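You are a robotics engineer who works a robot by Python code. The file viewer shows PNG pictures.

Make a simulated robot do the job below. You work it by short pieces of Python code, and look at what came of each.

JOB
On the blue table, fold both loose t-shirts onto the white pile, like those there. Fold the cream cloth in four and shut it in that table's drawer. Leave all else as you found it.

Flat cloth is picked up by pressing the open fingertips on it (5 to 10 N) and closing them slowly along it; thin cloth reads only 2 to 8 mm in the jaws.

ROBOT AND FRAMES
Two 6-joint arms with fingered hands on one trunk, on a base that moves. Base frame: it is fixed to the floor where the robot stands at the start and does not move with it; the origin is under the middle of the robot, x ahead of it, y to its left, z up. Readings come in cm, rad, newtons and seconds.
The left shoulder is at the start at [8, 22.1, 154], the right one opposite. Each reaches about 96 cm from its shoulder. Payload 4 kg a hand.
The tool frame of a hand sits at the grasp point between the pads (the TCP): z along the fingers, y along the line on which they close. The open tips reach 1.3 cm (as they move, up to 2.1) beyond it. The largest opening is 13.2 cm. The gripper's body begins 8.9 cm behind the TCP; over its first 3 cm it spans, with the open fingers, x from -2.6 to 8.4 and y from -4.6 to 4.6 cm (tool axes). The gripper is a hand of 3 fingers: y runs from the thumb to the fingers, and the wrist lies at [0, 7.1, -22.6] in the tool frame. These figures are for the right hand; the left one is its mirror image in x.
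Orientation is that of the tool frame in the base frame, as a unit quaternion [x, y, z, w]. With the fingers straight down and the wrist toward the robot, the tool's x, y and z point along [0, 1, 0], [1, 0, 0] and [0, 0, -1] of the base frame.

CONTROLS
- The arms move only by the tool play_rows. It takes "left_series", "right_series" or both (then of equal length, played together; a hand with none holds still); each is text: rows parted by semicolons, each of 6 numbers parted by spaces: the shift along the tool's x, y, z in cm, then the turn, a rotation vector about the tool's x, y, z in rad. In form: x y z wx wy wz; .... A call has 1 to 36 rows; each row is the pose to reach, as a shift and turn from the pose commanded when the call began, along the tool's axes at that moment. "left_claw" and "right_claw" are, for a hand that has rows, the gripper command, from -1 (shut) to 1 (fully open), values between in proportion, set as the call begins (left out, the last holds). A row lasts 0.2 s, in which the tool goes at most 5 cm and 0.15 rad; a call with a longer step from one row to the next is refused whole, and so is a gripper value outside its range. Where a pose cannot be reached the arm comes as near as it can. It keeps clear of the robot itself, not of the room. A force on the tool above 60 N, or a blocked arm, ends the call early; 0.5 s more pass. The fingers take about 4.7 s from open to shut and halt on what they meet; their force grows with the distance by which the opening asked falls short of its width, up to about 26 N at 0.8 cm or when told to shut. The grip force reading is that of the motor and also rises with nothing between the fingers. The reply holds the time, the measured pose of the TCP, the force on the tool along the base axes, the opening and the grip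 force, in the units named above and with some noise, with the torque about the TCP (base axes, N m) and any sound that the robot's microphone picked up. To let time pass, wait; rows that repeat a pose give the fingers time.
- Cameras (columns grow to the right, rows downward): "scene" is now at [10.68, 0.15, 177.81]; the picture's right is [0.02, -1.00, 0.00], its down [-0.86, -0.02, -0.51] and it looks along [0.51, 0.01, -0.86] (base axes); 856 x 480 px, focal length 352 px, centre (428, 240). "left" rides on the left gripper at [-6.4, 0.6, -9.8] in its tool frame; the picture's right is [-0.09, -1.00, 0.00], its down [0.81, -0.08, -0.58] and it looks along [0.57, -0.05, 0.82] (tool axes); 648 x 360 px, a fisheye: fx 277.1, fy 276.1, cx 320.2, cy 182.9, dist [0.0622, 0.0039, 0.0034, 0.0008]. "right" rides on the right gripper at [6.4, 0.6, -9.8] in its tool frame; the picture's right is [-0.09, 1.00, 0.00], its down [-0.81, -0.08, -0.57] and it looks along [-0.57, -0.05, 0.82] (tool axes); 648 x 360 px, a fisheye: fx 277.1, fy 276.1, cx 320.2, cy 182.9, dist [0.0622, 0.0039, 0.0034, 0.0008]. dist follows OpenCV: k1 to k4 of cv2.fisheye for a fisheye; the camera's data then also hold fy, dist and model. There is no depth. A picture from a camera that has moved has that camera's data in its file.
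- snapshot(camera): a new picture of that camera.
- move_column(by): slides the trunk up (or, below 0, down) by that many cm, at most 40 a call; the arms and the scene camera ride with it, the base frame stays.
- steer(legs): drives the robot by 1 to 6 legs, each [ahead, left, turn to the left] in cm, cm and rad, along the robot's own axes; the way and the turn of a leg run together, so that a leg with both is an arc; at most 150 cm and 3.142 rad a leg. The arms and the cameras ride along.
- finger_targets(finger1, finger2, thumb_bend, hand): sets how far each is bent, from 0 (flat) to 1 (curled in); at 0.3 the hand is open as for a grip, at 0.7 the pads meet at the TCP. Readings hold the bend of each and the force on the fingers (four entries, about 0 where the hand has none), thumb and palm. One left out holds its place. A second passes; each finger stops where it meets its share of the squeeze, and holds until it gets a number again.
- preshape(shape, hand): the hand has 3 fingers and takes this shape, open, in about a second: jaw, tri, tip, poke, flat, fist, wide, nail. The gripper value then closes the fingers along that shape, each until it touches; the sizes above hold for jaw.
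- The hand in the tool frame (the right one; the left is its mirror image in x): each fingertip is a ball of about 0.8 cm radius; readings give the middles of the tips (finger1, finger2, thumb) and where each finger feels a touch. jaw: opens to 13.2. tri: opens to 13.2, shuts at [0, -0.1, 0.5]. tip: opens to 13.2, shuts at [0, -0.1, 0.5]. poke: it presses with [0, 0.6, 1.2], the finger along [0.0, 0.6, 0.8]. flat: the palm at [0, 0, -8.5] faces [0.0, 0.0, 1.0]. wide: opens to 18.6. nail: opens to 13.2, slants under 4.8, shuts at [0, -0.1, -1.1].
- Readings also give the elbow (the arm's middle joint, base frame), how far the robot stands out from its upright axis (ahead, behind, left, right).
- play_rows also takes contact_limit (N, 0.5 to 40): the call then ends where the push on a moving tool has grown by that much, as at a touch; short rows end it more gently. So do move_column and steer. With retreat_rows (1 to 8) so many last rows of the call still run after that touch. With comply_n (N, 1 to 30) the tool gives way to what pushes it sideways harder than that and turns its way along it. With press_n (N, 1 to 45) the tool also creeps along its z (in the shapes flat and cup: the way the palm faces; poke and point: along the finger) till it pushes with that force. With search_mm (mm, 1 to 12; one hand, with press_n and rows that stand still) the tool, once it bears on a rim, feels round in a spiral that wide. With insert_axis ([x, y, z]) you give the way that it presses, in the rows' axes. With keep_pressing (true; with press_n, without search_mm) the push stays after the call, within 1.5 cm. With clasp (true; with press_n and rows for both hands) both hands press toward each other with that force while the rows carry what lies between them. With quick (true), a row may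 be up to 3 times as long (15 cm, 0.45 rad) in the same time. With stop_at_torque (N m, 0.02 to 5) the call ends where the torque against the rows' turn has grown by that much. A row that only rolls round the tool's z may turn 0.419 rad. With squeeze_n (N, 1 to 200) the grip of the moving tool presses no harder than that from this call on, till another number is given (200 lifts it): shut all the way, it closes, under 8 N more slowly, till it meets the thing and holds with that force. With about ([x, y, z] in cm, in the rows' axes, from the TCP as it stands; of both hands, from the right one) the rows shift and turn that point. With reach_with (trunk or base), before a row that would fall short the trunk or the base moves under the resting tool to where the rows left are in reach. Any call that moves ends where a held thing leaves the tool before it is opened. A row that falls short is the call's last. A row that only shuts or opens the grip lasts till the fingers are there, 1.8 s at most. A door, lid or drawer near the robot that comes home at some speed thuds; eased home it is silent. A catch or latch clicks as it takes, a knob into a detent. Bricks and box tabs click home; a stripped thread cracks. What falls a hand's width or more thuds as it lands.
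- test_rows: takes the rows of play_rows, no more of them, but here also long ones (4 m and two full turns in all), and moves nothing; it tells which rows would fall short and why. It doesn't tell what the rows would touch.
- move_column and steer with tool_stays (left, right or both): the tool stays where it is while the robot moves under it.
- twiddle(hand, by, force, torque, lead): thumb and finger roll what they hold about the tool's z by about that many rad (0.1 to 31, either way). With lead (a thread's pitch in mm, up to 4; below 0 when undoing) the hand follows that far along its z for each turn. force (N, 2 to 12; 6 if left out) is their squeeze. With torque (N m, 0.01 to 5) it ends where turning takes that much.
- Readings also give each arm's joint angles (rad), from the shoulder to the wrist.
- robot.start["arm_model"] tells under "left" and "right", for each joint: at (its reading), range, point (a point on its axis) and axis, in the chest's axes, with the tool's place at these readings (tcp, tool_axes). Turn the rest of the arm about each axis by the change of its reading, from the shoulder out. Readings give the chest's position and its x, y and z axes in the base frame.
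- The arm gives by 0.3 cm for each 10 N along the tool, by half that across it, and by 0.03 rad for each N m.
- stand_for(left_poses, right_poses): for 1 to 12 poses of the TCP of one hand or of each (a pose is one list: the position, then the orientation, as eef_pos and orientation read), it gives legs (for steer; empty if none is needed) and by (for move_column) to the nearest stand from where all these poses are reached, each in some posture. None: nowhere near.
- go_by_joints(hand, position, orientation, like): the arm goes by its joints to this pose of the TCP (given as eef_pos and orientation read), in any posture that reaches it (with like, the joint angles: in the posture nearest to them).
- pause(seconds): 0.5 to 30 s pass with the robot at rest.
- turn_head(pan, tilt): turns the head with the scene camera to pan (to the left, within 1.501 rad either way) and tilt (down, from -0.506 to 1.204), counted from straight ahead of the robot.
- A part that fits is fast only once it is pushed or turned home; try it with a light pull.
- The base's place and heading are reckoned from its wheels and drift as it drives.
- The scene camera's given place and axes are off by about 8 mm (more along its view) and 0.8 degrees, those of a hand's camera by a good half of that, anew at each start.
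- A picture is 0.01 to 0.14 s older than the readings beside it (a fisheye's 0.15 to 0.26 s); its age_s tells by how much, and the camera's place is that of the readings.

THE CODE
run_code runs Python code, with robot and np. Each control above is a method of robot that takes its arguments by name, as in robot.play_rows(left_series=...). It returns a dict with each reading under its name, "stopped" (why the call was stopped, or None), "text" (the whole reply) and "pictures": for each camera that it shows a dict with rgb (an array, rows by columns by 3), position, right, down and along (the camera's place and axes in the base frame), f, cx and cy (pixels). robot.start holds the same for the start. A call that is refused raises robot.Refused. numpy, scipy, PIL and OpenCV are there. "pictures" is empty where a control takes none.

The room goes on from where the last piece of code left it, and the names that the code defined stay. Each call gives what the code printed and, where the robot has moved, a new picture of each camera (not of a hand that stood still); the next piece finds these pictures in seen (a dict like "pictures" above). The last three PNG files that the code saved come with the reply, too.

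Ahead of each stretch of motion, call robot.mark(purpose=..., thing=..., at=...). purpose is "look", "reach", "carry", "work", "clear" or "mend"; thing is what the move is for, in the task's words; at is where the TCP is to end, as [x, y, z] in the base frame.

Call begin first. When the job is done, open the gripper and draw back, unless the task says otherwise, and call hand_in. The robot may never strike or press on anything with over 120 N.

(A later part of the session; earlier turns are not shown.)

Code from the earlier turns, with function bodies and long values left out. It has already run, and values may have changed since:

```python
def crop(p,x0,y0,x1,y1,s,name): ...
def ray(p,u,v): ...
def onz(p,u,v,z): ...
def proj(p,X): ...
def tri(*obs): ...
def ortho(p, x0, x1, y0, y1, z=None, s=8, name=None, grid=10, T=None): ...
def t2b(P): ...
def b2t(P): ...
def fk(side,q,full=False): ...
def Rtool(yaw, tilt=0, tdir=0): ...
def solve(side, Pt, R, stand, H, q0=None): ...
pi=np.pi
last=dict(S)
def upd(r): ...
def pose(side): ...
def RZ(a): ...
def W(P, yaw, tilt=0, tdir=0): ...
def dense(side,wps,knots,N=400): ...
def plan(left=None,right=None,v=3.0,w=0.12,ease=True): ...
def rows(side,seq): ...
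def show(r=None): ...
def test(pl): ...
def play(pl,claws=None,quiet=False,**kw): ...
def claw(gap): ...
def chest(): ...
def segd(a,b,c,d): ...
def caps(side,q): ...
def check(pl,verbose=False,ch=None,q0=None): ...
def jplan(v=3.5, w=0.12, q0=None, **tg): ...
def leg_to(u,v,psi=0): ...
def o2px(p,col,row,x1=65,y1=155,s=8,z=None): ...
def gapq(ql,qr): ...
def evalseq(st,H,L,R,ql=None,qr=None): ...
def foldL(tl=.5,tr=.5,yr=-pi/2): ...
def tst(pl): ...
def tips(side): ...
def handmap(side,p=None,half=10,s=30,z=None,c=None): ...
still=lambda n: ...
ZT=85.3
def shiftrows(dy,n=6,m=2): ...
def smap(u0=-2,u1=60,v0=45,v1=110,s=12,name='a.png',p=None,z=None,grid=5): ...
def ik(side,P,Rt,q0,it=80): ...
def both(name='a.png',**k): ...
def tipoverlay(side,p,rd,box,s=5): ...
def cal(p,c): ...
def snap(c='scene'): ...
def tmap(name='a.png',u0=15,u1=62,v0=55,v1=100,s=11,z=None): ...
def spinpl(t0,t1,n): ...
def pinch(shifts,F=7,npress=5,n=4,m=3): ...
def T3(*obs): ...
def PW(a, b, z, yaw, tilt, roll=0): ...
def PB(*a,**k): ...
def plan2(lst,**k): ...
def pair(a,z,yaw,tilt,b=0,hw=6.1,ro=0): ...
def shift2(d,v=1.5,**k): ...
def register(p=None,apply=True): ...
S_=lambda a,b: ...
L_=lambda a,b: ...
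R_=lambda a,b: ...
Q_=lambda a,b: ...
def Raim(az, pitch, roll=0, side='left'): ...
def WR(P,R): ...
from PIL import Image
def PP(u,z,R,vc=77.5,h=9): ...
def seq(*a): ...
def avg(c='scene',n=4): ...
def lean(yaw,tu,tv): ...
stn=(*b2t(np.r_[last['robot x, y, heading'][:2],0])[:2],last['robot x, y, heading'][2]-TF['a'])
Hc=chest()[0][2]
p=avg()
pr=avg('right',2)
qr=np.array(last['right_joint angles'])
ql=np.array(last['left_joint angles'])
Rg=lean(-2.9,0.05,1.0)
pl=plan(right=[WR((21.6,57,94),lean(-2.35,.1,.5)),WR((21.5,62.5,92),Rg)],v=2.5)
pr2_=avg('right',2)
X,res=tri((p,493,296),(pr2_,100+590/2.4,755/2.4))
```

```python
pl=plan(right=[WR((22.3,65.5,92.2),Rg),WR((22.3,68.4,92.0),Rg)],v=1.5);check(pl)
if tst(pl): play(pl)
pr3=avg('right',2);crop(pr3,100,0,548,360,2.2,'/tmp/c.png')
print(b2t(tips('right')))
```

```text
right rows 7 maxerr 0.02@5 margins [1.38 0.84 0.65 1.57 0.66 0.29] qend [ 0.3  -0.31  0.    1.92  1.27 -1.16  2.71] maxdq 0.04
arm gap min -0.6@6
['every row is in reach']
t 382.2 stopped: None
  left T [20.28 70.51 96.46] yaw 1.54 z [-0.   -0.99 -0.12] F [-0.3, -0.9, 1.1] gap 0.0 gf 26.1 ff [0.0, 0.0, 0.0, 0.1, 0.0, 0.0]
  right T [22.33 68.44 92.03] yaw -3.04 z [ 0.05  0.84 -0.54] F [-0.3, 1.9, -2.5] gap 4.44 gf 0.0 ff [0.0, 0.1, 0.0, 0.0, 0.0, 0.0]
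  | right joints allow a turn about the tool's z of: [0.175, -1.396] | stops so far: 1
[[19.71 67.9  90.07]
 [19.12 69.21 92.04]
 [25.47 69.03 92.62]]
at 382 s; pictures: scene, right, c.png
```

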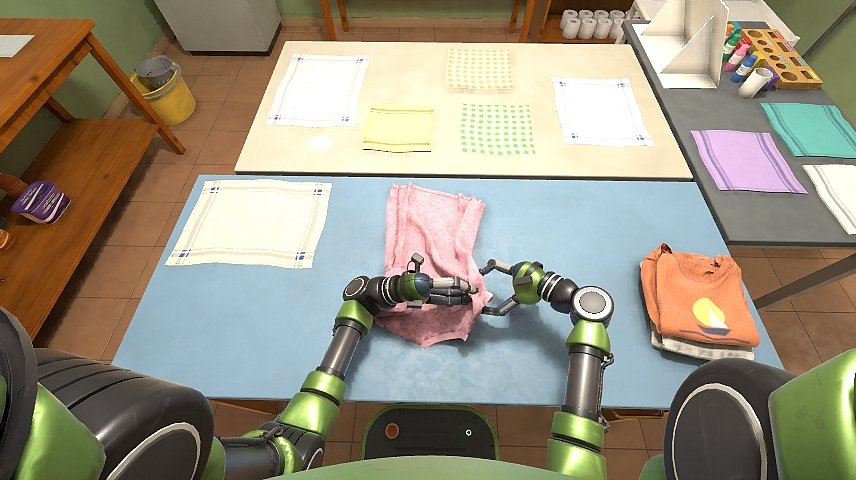

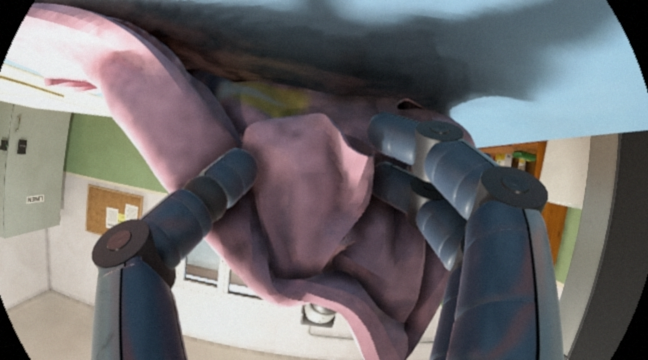

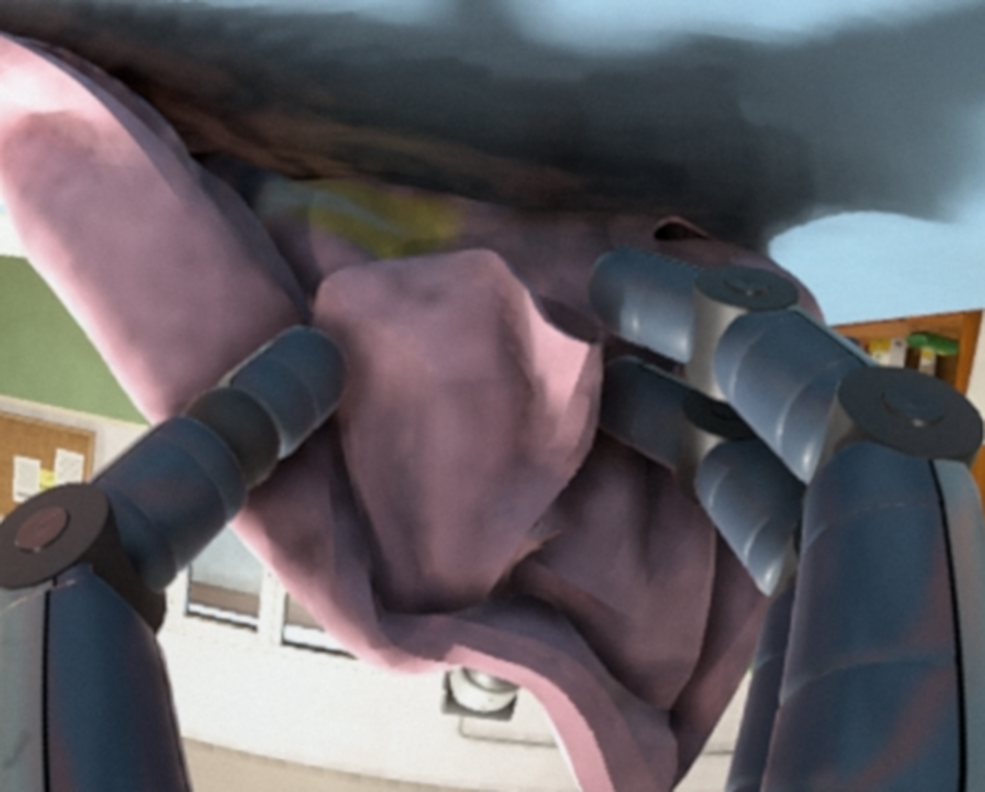

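```python
pl=plan(right=[WR((21.6,68.8,92.2),Rg)],v=.3,ease=False);pl['right']+= [pl['right'][-1]]*4
play(pl,claws=dict(right=-1))
pr3=avg('right',2);crop(pr3,100,0,548,360,2.2,'/tmp/c.png')
```

```text
t 384.3 stopped: None
  left T [20.29 70.51 96.45] yaw 1.54 z [-0.   -0.99 -0.12] F [-0.3, -0.9, 0.9] gap 0.0 gf 26.7 ff [0.0, 0.1, 0.0, 0.0, 0.0, 0.0]
  right T [21.65 68.74 92.16] yaw -3.03 z [ 0.04  0.84 -0.54] F [-1.1, 1.8, -3.0] gap 0.0 gf 8.6 ff [0.0, 0.1, 0.1, 0.0, 0.1, 0.0]
  | left_mean force: [-0.32, -0.85, 1.03] | right_mean force: [-1.16, 1.77, -2.94] | right joints allow a turn about the tool's z of: [0.175, -1.396] | stops so far: 1
at 384 s; pictures: scene, right, c.png
```

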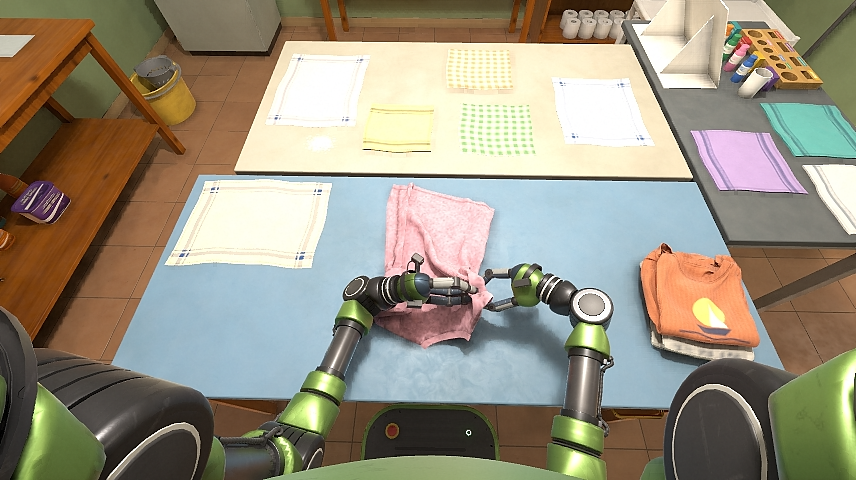

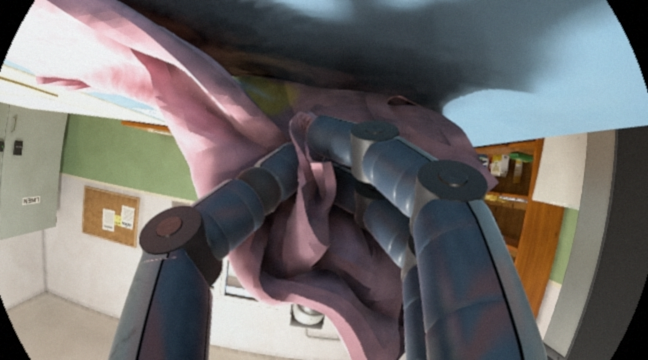

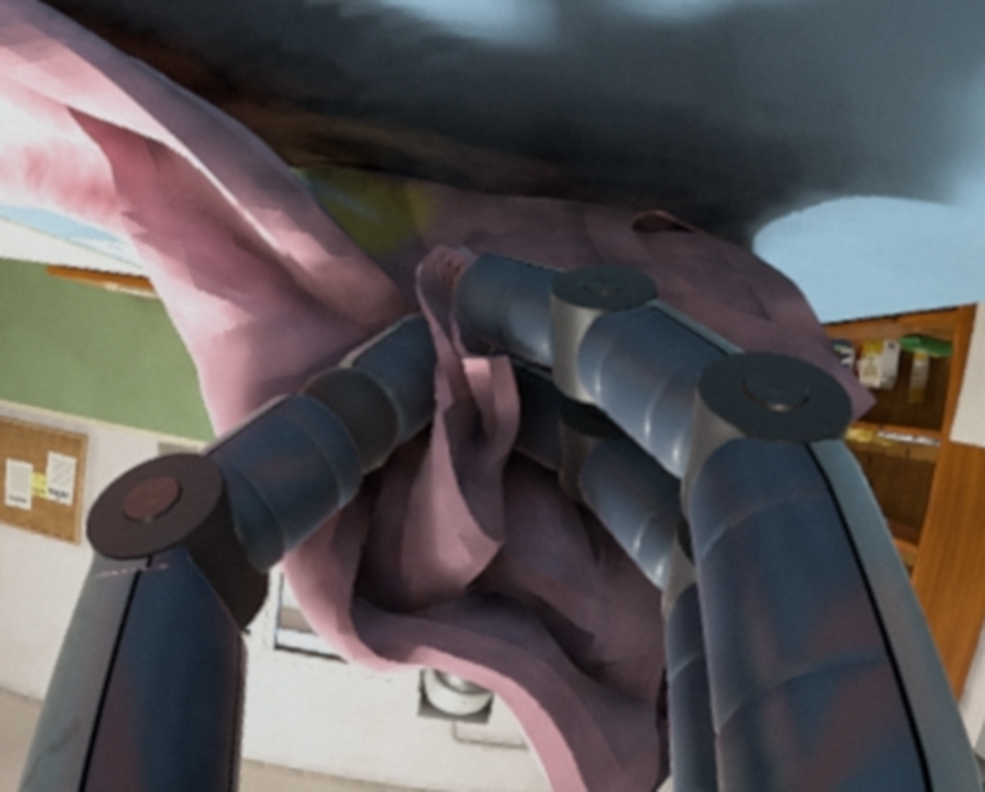

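```python
robot.mark(purpose='work',thing='pink t-shirt (spread the right sleeve)',at=list(map(float,t2b([23,55,89]))))
pl=plan(right=[WR((22,63.5,93.5),Rg)],left=[W((20.2,70.3,96.2),pi/2,1.4,-pi/2)],v=2);play(pl,quiet=True)
upd(robot.play_rows(left_series=still(1),left_claw=claw(2.6)));show()
pl=plan(right=[WR((22.3,60,92.5),lean(-2.8,.05,.8)),WR((22.7,57,90.5),lean(-2.7,.05,.55)),WR((23,55,89),lean(-2.6,.05,.4))],
  left=[W((20.5,75,98.5),pi/2,1.1,-pi/2),W((22,82,98.5),pi/2,.6,-pi/2),WR((24,88,95),lean(1.65,.1,-.1))],v=3);check(pl)
if tst(pl): play(pl)
p=avg();smap(u0=0,u1=62,v0=45,v1=105,s=15,name='/tmp/a.png',p=p,z=ZT+.8)
```

```text
t 388.0 stopped: None
  left T [20.22 70.39 96.23] yaw 1.57 z [-0.   -0.99 -0.17] F [-0.8, -1.0, 1.1] gap 2.6 gf 0.2 ff [0.1, 0.1, 0.0, 0.0, 0.0, 0.1]
  right T [21.99 63.51 93.5 ] yaw -3.03 z [ 0.04  0.84 -0.54] F [-0.7, 1.2, -3.5] gap 0.0 gf 26.2 ff [0.0, 0.1, 0.1, 0.0, 0.0, 0.1]
  | left_mean force: [-0.38, -1.62, 0.92] | right_mean force: [-1.3, 1.92, -3.4] | left joints allow a turn about the tool's z of: [1.047, -1.396] | stops so far: 1
left rows 13 maxerr 0.02@12 margins [1.68 0.96 0.41 0.79 0.29 1.02] qend [-0.1  -0.11  0.    2.15  0.78 -1.71  1.97] maxdq 0.14
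right rows 13 maxerr 0.02@0 margins [1.36 0.89 0.56 1.61 0.56 0.31] qend [ 0.47 -0.22  0.    2.    0.93 -1.44  2.29] maxdq 0.05
arm gap min 3.4@0
['every row is in reach']
t 391.4 stopped: None
  left T [23.88 88.   95.16] yaw 1.65 z [ 0.1  -0.1  -0.99] F [0.2, -0.3, 0.8] gap 2.55 gf 0.0 ff [0.0, 0.0, 0.1, 0.1, 0.1, 0.0]
  right T [23.   55.09 88.95] yaw -2.64 z [ 0.05  0.4  -0.92] F [-0.5, 0.7, -2.0] gap 0.0 gf 26.3 ff [0.1, 0.0, 0.0, 0.0, 0.0, 0.0]
  | left joints allow a turn about the tool's z of: [0.349, -1.047] | right joints allow a turn about the tool's z of: [0.524, -0.873] | stops so far: 1
at 393 s; pictures: scene, right, left, a.png
```

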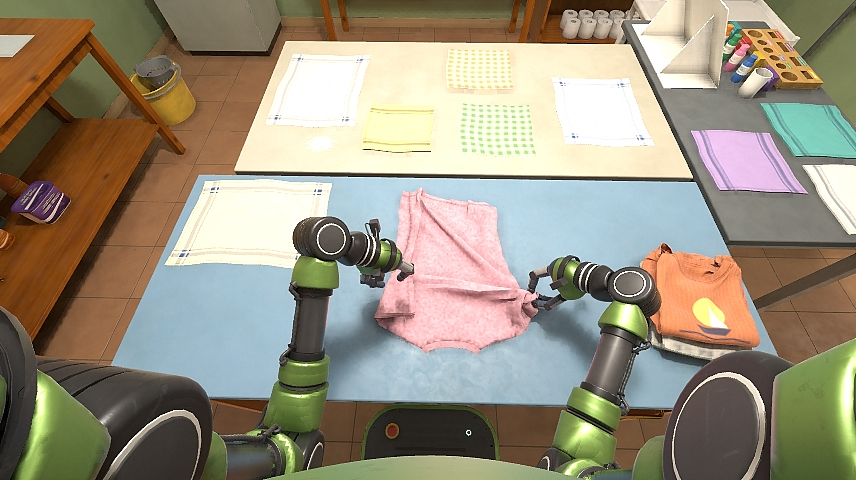

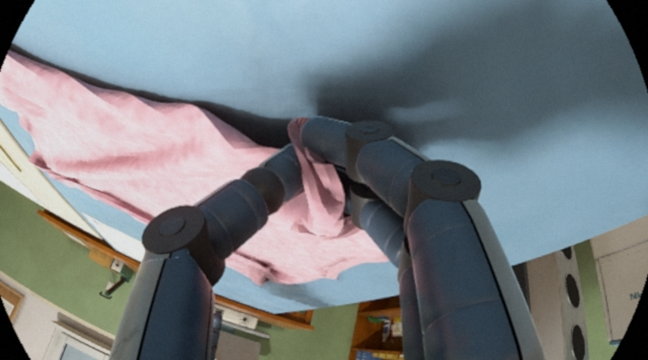

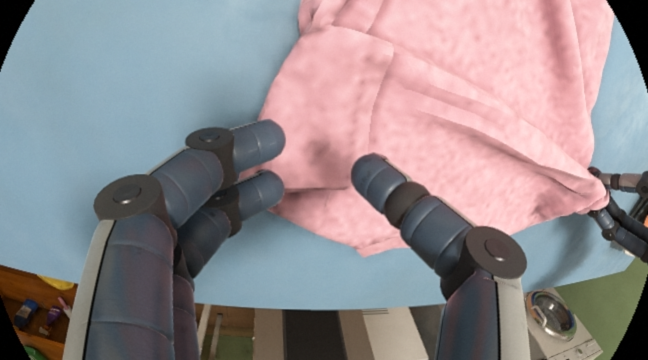

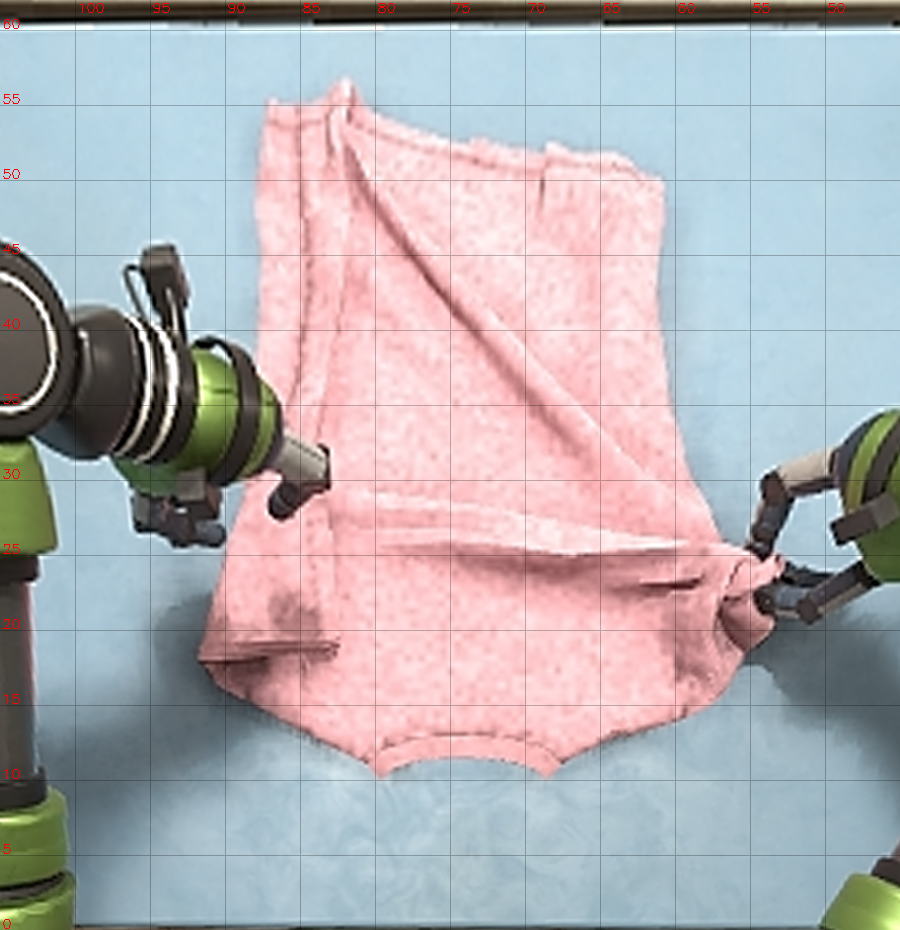

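```python
crop(p,485,265,565,335,11,'/tmp/b.png')
pL=avg('left',2);crop(pL,480,120,648,260,6,'/tmp/c.png')
```

```text
at 396 s; pictures: b.png, c.png
```

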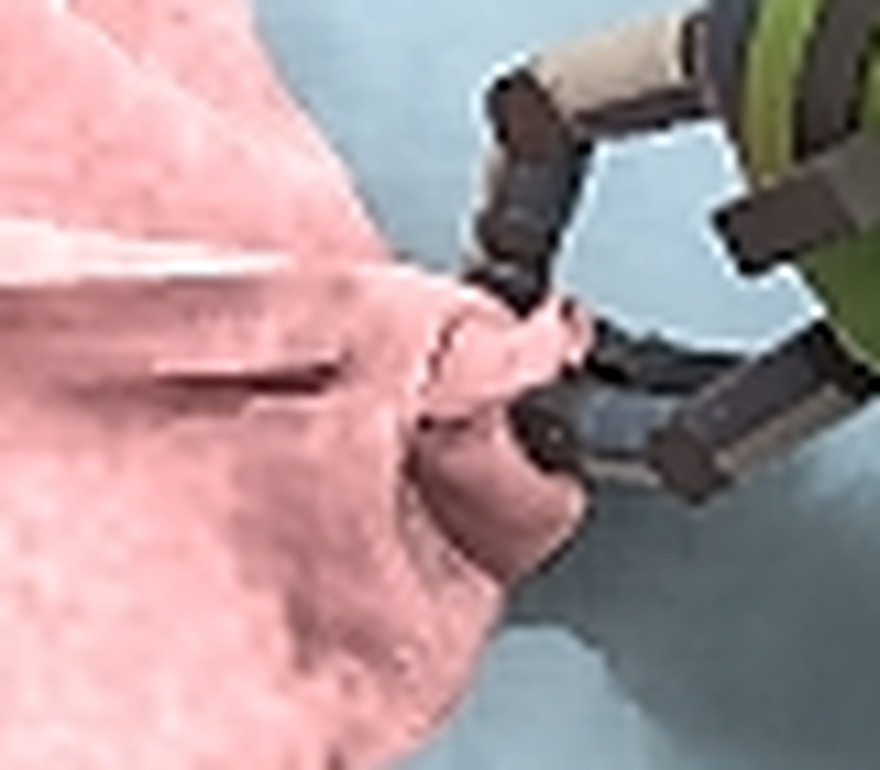

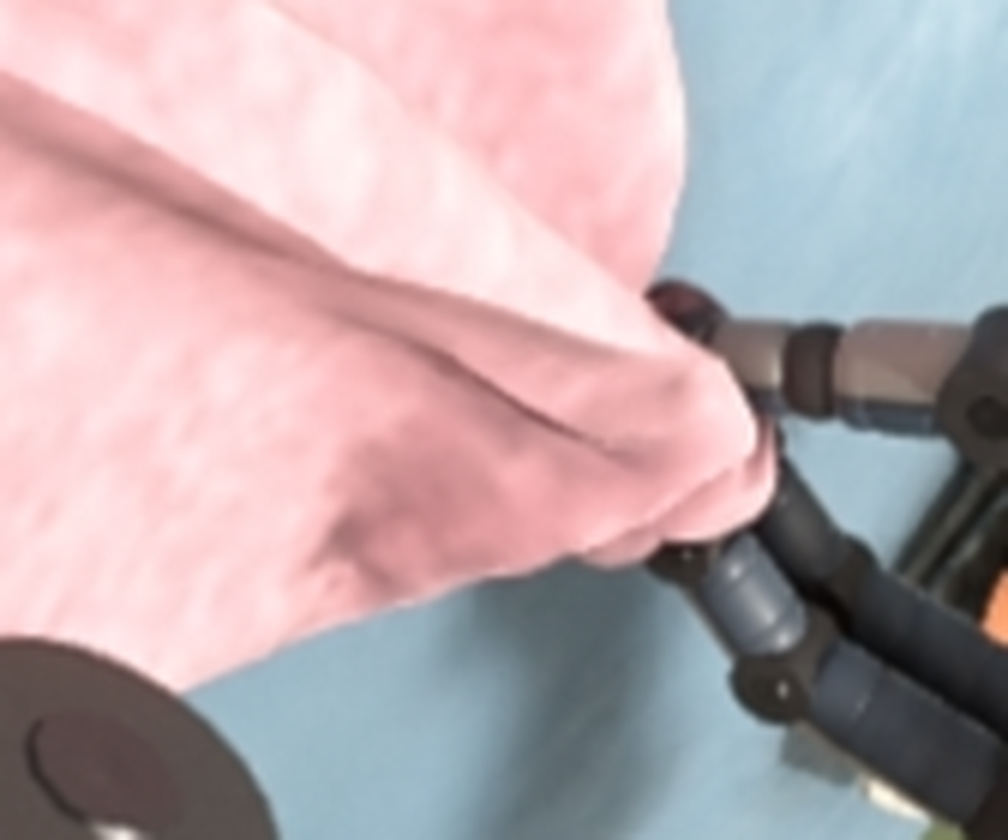

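```python
robot.mark(purpose='reach',thing='pink t-shirt (left sleeve)',at=list(map(float,t2b([23.5,85.4,87.5]))))
pl=plan(left=[W((23.5,85.5,90.5),pi/2)],v=2.5);check(pl)
if tst(pl): play(pl,claws=dict(left=claw(2.1)))
Image.fromarray(handmap('left',p=snap('left'),half=9,s=40,z=ZT+1.3)).save('/tmp/a.png')
```

```text
left rows 5 maxerr 0.02@0 margins [1.64 1.05 0.43 2.1  0.3  1.02] qend [-0.23 -0.06  0.    1.99  0.68 -1.71  1.98] maxdq 0.05
arm gap min 24.4@4
['every row is in reach']
t 397.8 stopped: None
  left T [23.51 85.5  90.45] yaw 1.57 z [-0.  0. -1.] F [0.2, -0.2, 0.8] gap 1.98 gf 0.0 ff [0.0, 0.0, 0.0, 0.1, 0.0, 0.1]
  right T [23.01 55.08 88.95] yaw -2.64 z [ 0.05  0.4  -0.92] F [-0.1, 0.7, -1.9] gap 0.0 gf 26.3 ff [0.0, 0.1, 0.0, 0.0, 0.0, 0.1]
  | left joints allow a turn about the tool's z of: [0.349, -1.047] | stops so far: 1
at 398 s; pictures: scene, left, a.png
```

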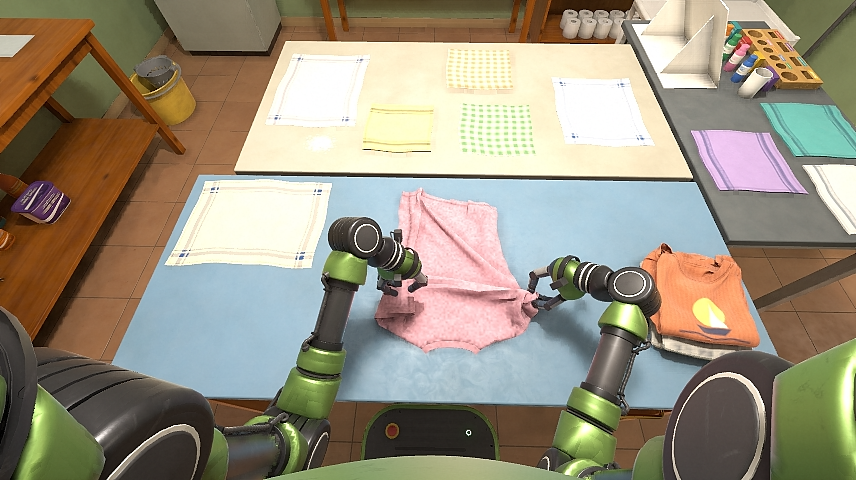

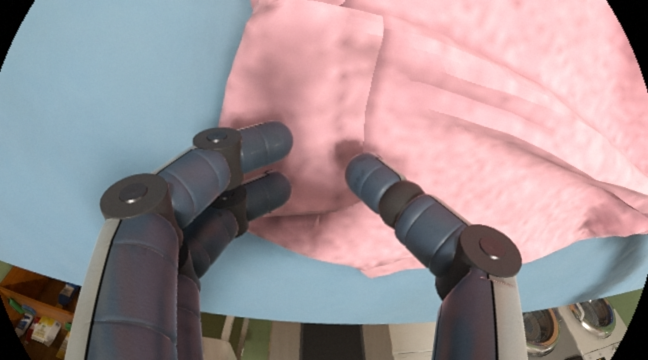

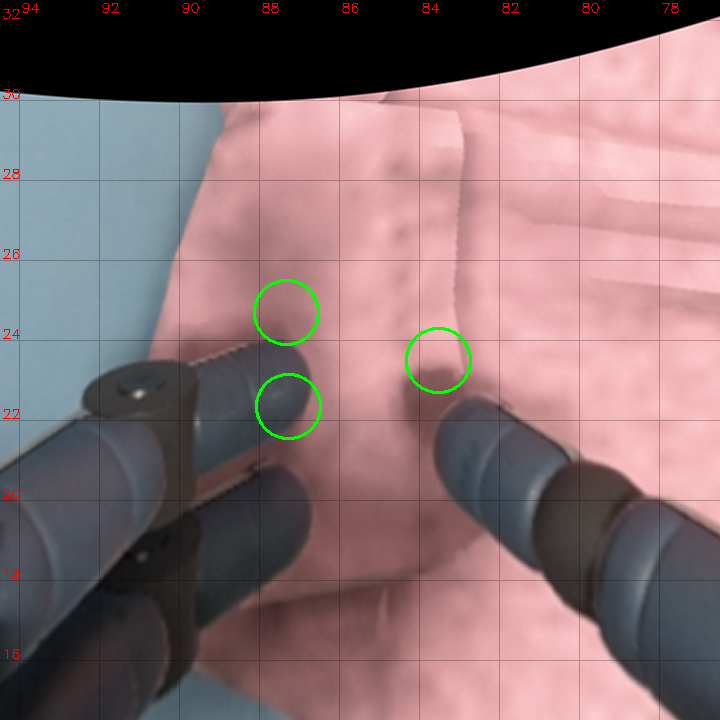

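```python
play(plan(left=[W((23.5,85.5,87.7),pi/2)],v=1.5),quiet=True)
pinch(dict(left=1.0),F=5,npress=4,n=3,m=3)
robot.mark(purpose='work',thing='pink t-shirt (spread the left sleeve)',at=list(map(float,t2b([23,97,89]))))
play(plan(left=[W((23.3,88,92),pi/2)],v=1.5))
p=avg();crop(p,350,240,470,360,7,'/tmp/b.png')
```

```text
pressed [('left', 87.05, [0.2, -0.4, 0.4])]
t 404.1 stopped: None
  left T [23.55 86.52 86.85] yaw 1.57 z [ 0.  0. -1.] F [0.2, -0.3, 3.6] gap 0.0 gf 25.7 ff [0.0, 0.1, 0.1, 0.0, 0.1, 0.0]
  right T [23.02 55.08 88.95] yaw -2.64 z [ 0.05  0.4  -0.92] F [-0.7, 0.5, -1.7] gap 0.0 gf 26.4 ff [0.0, 0.0, 0.1, 0.0, 0.0, 0.0]
  | left_mean force: [-0.19, -0.08, 5.05] | right_mean force: [-0.52, 0.72, -1.72] | left joints allow a turn about the tool's z of: [0.524, -1.047] | stops so far: 1
t 405.9 stopped: None
  left T [23.25 88.   91.83] yaw 1.57 z [-0.  0. -1.] F [0.0, -0.5, 0.1] gap 0.0 gf 25.6 ff [0.1, 0.0, 0.0, 0.0, 0.0, 0.0]
  right T [23.01 55.08 88.96] yaw -2.64 z [ 0.05  0.4  -0.92] F [-0.5, 0.7, -1.8] gap 0.0 gf 26.1 ff [0.0, 0.1, 0.1, 0.1, 0.0, 0.0]
  | left joints allow a turn about the tool's z of: [0.349, -1.047] | stops so far: 1
at 406 s; pictures: scene, left, b.png
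```

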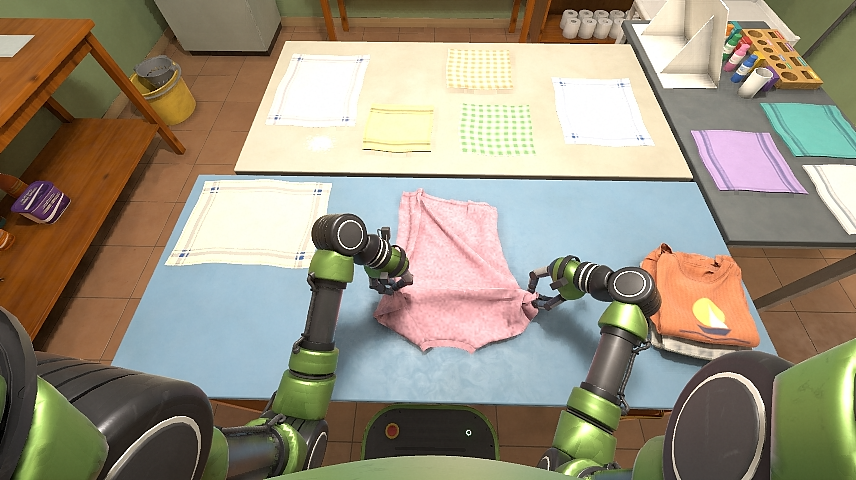

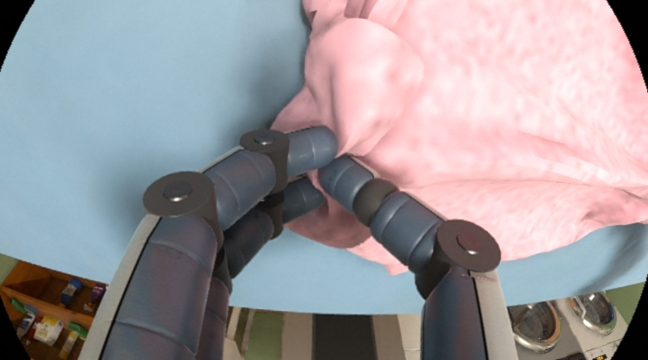

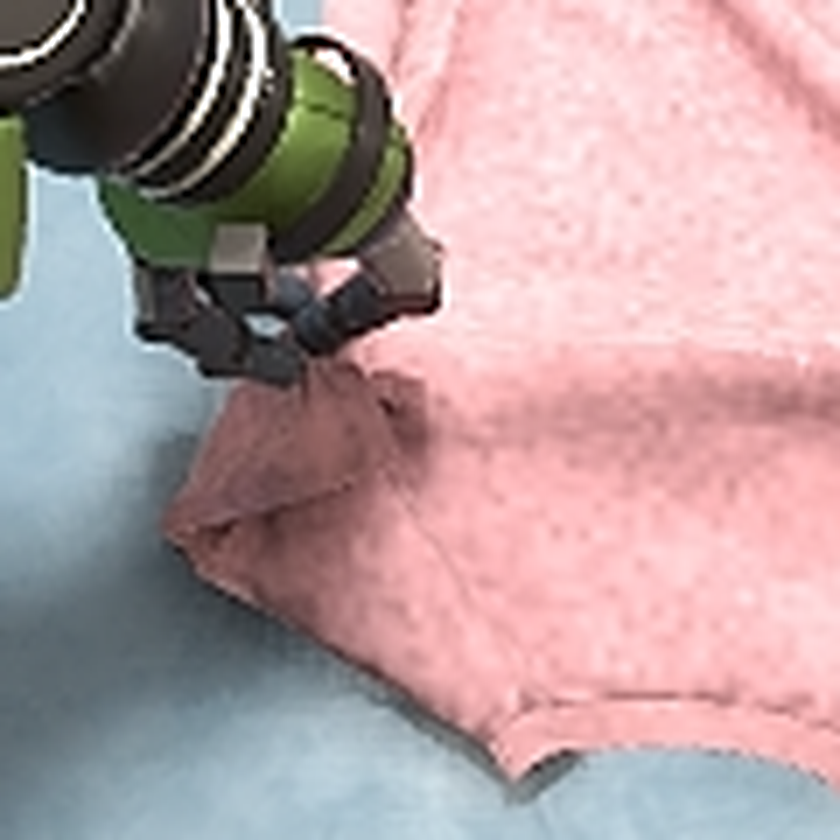

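```python
pl=plan(left=[W((23.2,93,93),pi/2)],v=.6)
play(pl,squeeze_n=1.5,contact_limit=7)
p=avg();crop(p,340,240,560,360,4.5,'/tmp/b.png')
```

```text
t 408.7 stopped: None
  left T [23.22 92.97 93.08] yaw 1.57 z [ 0.  0. -1.] F [0.3, -0.3, 0.2] gap 0.0 gf 1.8 ff [0.0, 0.0, 0.0, 0.0, 0.0, 0.0]
  right T [23.01 55.09 88.96] yaw -2.64 z [ 0.05  0.4  -0.92] F [-0.3, 0.6, -1.7] gap 0.0 gf 26.1 ff [0.0, 0.0, 0.0, 0.1, 0.1, 0.1]
  | left joints allow a turn about the tool's z of: [0.175, -1.222] | stops so far: 1
at 410 s; pictures: scene, left, b.png
```

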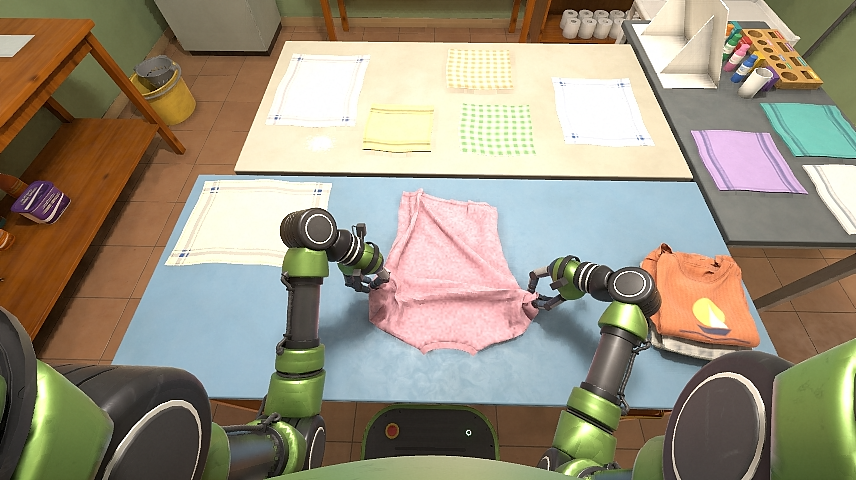

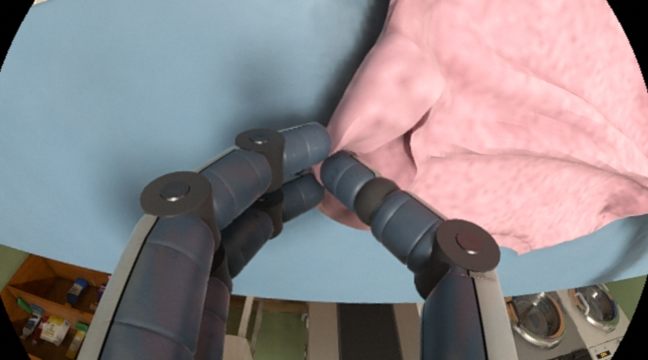

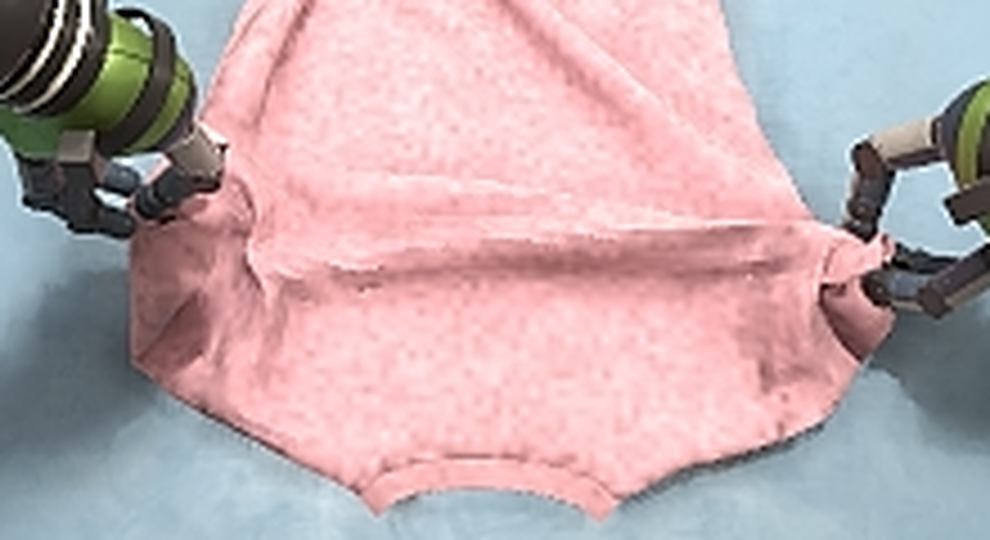

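```python
pl=plan(left=[W((24,97,91.5),pi/2),W((25,99.8,88),pi/2)],right=[WR((24.5,55.8,88.8),lean(-2.5,.05,.35)),WR((26.3,56.5,88.2),lean(-2.3,.05,.3))],v=1.2);check(pl)
if tst(pl): play(pl,squeeze_n=200,contact_limit=6)
p=avg();smap(u0=0,u1=62,v0=45,v1=110,s=14,name='/tmp/a.png',p=p,z=ZT+.8)
```

```text
left rows 10 maxerr 0.01@8 margins [1.69 1.08 0.48 2.11 0.07 1.13] qend [ 0.18 -0.04  0.    1.9   0.73 -1.9   1.63] maxdq 0.03
right rows 10 maxerr 0.02@5 margins [1.4  0.94 0.57 1.92 0.5  0.72] qend [ 0.35 -0.13  0.    1.91  0.93 -1.5   2.08] maxdq 0.04
arm gap min 29.5@0
['every row is in reach']
t 414.2 stopped: None
  left T [25.01 99.82 88.02] yaw 1.57 z [-0.  0. -1.] F [0.3, -1.0, 0.6] gap 0.0 gf 26.2 ff [0.0, 0.0, 0.0, 0.0, 0.1, 0.0]
  right T [26.3  56.49 88.23] yaw -2.32 z [ 0.05  0.3  -0.95] F [-0.3, 1.0, -2.0] gap 0.0 gf 25.5 ff [0.0, 0.0, 0.0, 0.1, 0.0, 0.0]
  | left joints allow a turn about the tool's z of: [0.175, -1.396] | right joints allow a turn about the tool's z of: [0.873, -0.698] | stops so far: 1
at 414 s; pictures: scene, right, left, a.png
```

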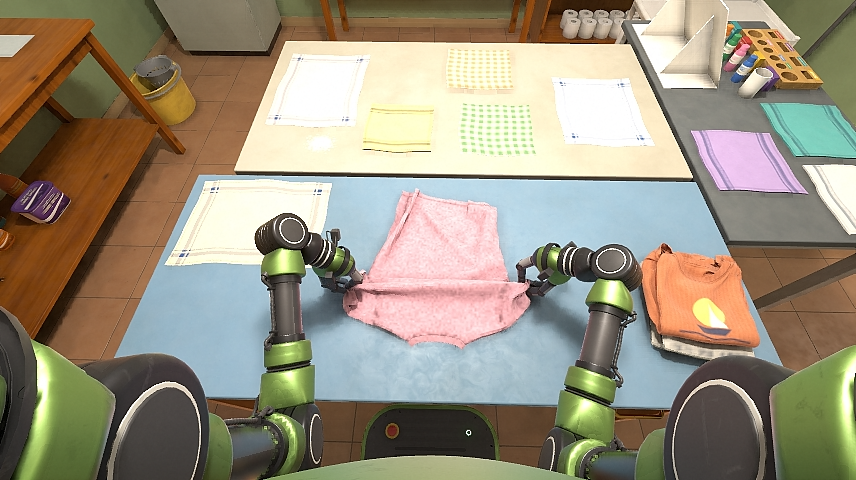

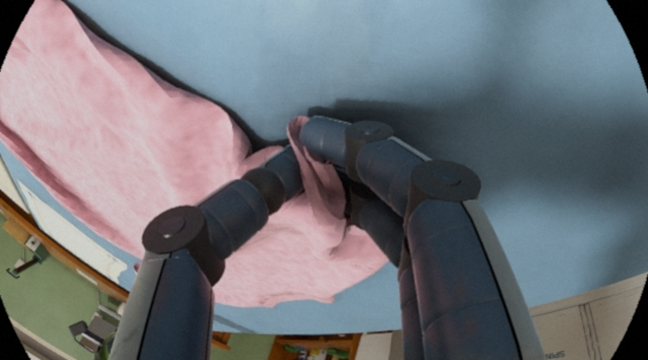

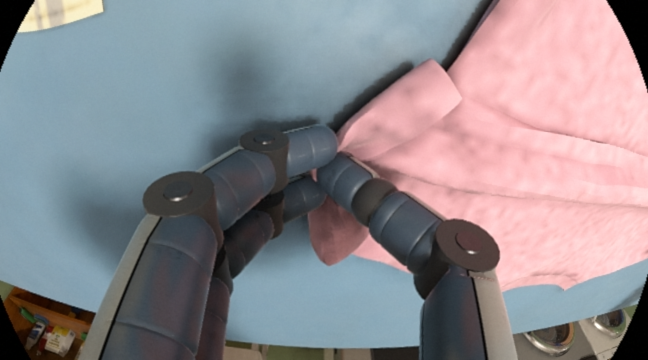

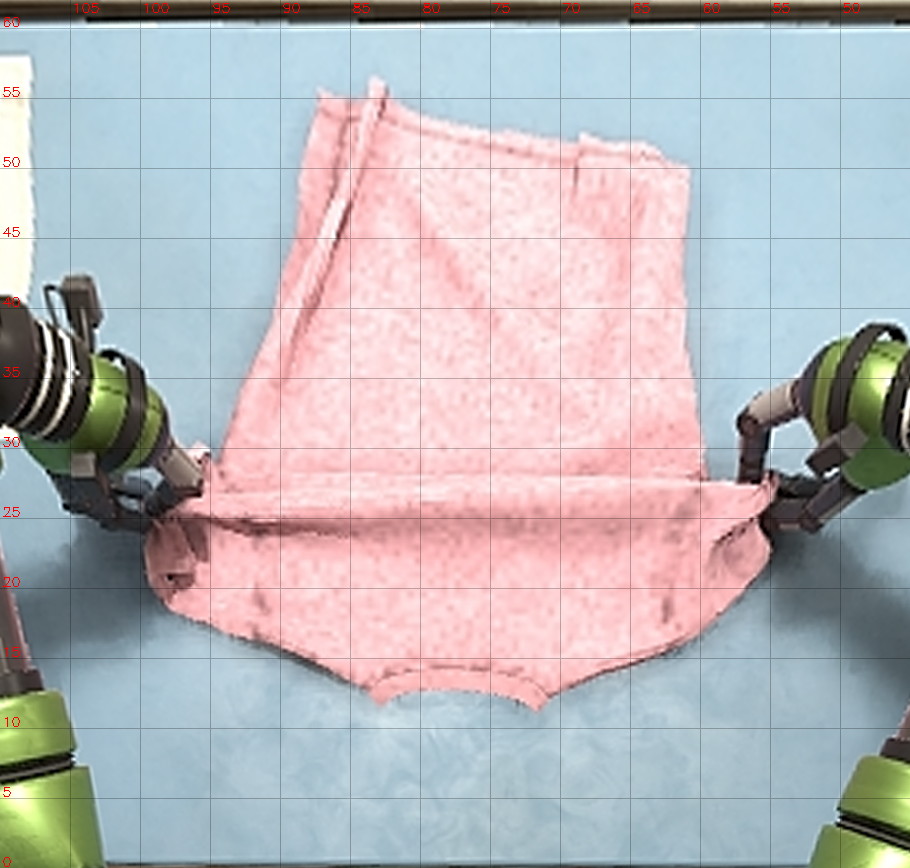

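```python
robot.mark(purpose='work',thing='pink t-shirt (fold the left sleeve in)',at=list(map(float,t2b([25.5,77,88.5]))))
upd(robot.play_rows(right_series=still(1),right_claw=claw(4.5)))
pl=plan(left=[W((25,98.3,92),pi/2),W((25.3,88.5,96.3),pi/2),W((25.5,80.5,93),pi/2),W((25.5,77,88.7),pi/2,.1,-pi/2)],
 right=[WR((26.3,55,92.5),lean(-2.2,.05,.25)),WR((34,55,96),lean(-1.9,.05,.1)),WR((43,59,95),lean(-1.65,0,0)),W((48.5,62.5,93),-pi/2)],v=2.5);check(pl)
if tst(pl): play(pl)
p=avg();smap(u0=0,u1=62,v0=45,v1=110,s=14,name='/tmp/a.png',p=p,z=ZT+.8)
both('/tmp/b.png',half=13,s=22)
```

```text
left rows 15 maxerr 0.01@0 margins [1.49 1.11 0.48 2.1  0.04 0.9 ] qend [-0.38  0.03  0.    1.82  0.73 -1.51  2.04] maxdq 0.07
right rows 15 maxerr 0.00@12 margins [1.49 1.03 0.55 1.93 0.17 0.92] qend [ 0.01  0.61  0.    1.12  0.71 -1.71  1.67] maxdq 0.12
arm gap min 16.6@13
['every row is in reach']
t 419.1 stopped: None
  left T [25.5  77.   88.63] yaw 1.57 z [-0.  -0.1 -1. ] F [0.3, 0.1, 0.4] gap 0.0 gf 26.1 ff [0.0, 0.0, 0.2, 0.0, 0.1, 0.1]
  right T [48.5  62.46 92.95] yaw -1.58 z [-0. -0. -1.] F [-0.3, 0.3, -0.6] gap 4.6 gf 0.0 ff [0.0, 0.0, 0.0, 0.1, 0.1, 0.0]
  | left joints allow a turn about the tool's z of: [0.698, -0.873] | right joints allow a turn about the tool's z of: [1.222, -0.524] | stops so far: 1
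at 419 s; pictures: scene, right, left, a.png, b.png
```

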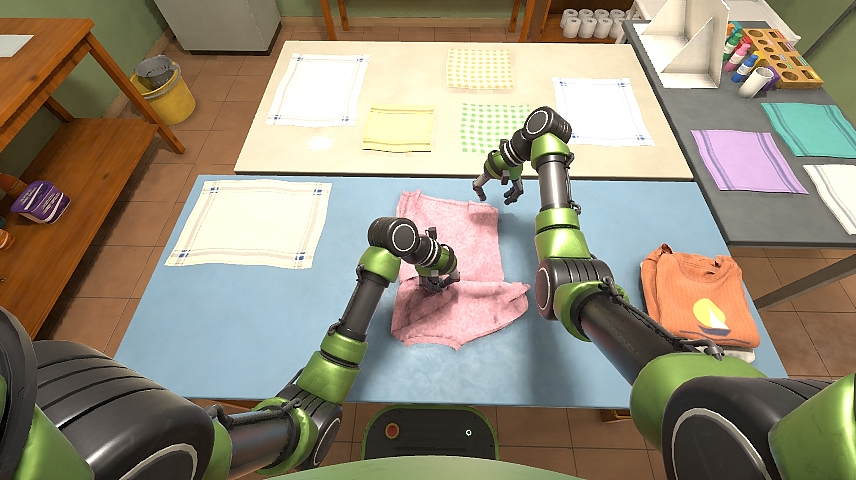

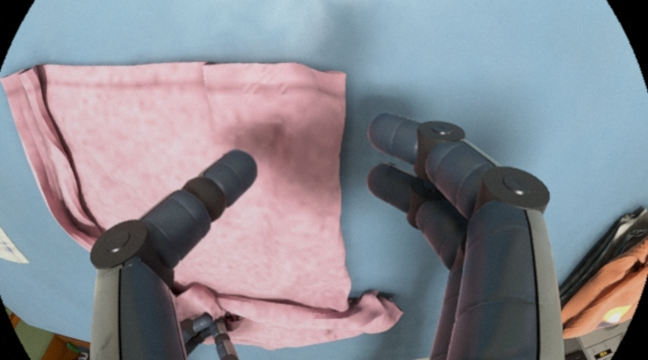

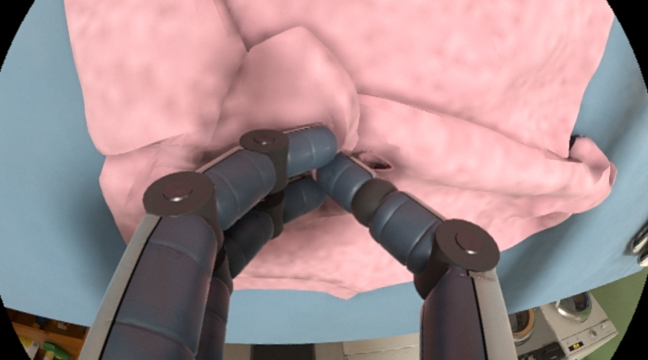

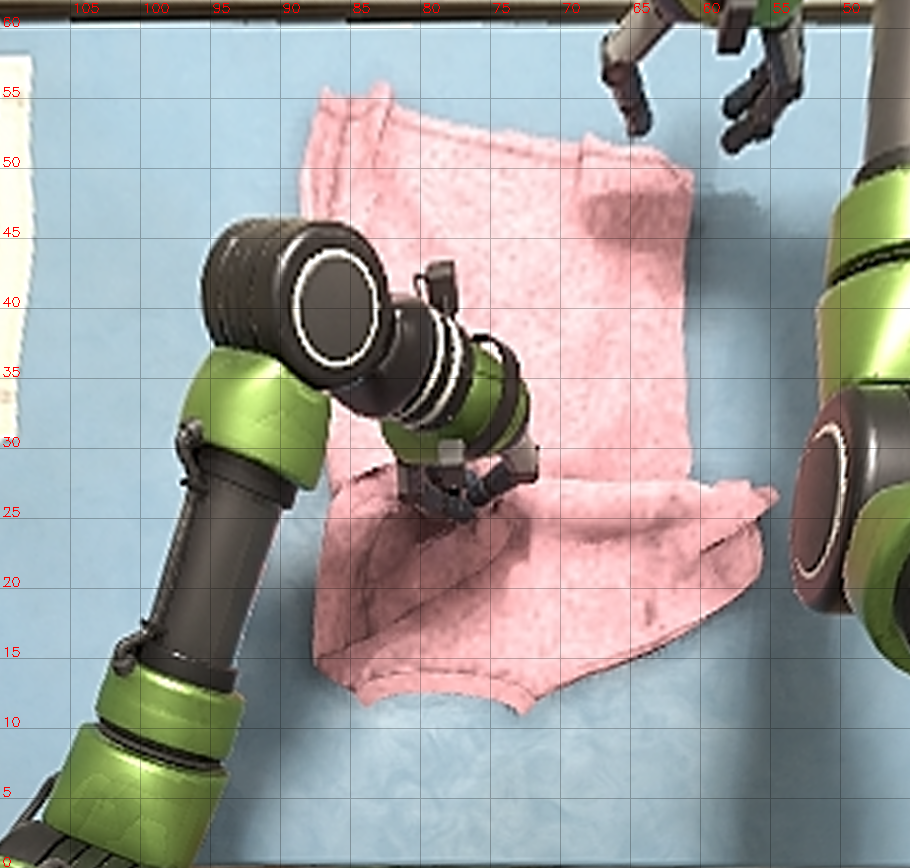

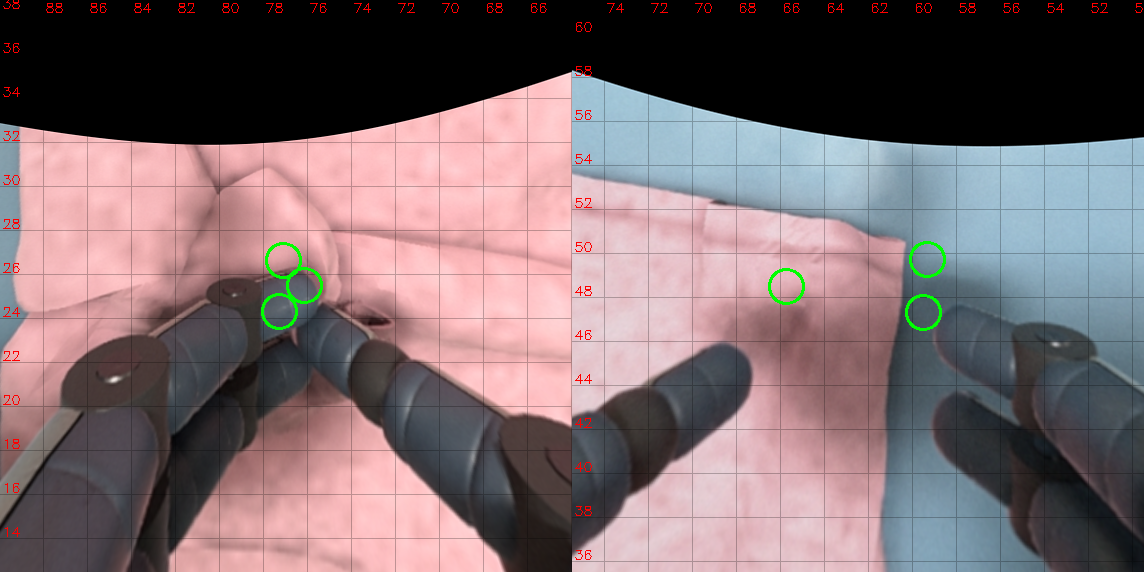

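```python
robot.mark(purpose='reach',thing='pink t-shirt (hem corners)',at=list(map(float,t2b([52,85.5,87.5]))))
upd(robot.play_rows(left_series=still(1),left_claw=claw(2.4)))
pl=plan(left=[W((26,77,92.5),pi/2,.1,-pi/2),W((40,83,96),pi/2,.05,0),W((51.5,86.5,93),pi/2,.15,0)],
 right=[W((48.4,62.8,92),-pi/2),W((48.2,63.4,91),-pi/2),W((48,63.6,89.7),-pi/2)],v=3.5);check(pl)
if tst(pl): play(pl,claws=dict(right=claw(2.4)))
p=avg();smap(u0=0,u1=62,v0=45,v1=110,s=14,name='/tmp/a.png',p=p,z=ZT+.8)
both('/tmp/b.png',half=8,s=36)
```

```text
left rows 12 maxerr 0.00@9 margins [1.49 1.19 0.66 2.14 0.29 0.89] qend [-0.12  0.61  0.    1.13  0.68 -1.51  1.67] maxdq 0.13
right rows 12 maxerr 0.02@0 margins [1.85 1.56 1.04 2.16 0.3  1.34] qend [-0.    0.59  0.    1.07  0.7  -1.64  1.63] maxdq 0.02
arm gap min 13.0@7
['every row is in reach']
t 424.2 stopped: None
  left T [51.5  86.41 93.1 ] yaw 1.57 z [ 0.15 -0.   -0.99] F [-0.2, -0.5, 0.3] gap 2.38 gf 0.0 ff [0.0, 0.0, 0.0, 0.0, 0.0, 0.0]
  right T [48.06 63.58 89.69] yaw -1.57 z [ 0.01 -0.   -1.  ] F [-0.3, 0.6, 0.0] gap 2.42 gf 0.1 ff [0.1, 0.0, 0.1, 0.0, 0.0, 0.0]
  | left joints allow a turn about the tool's z of: [4.712, -1.222] | right joints allow a turn about the tool's z of: [1.222, -4.712] | stops so far: 1
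at 424 s; pictures: scene, right, left, a.png, b.png
```

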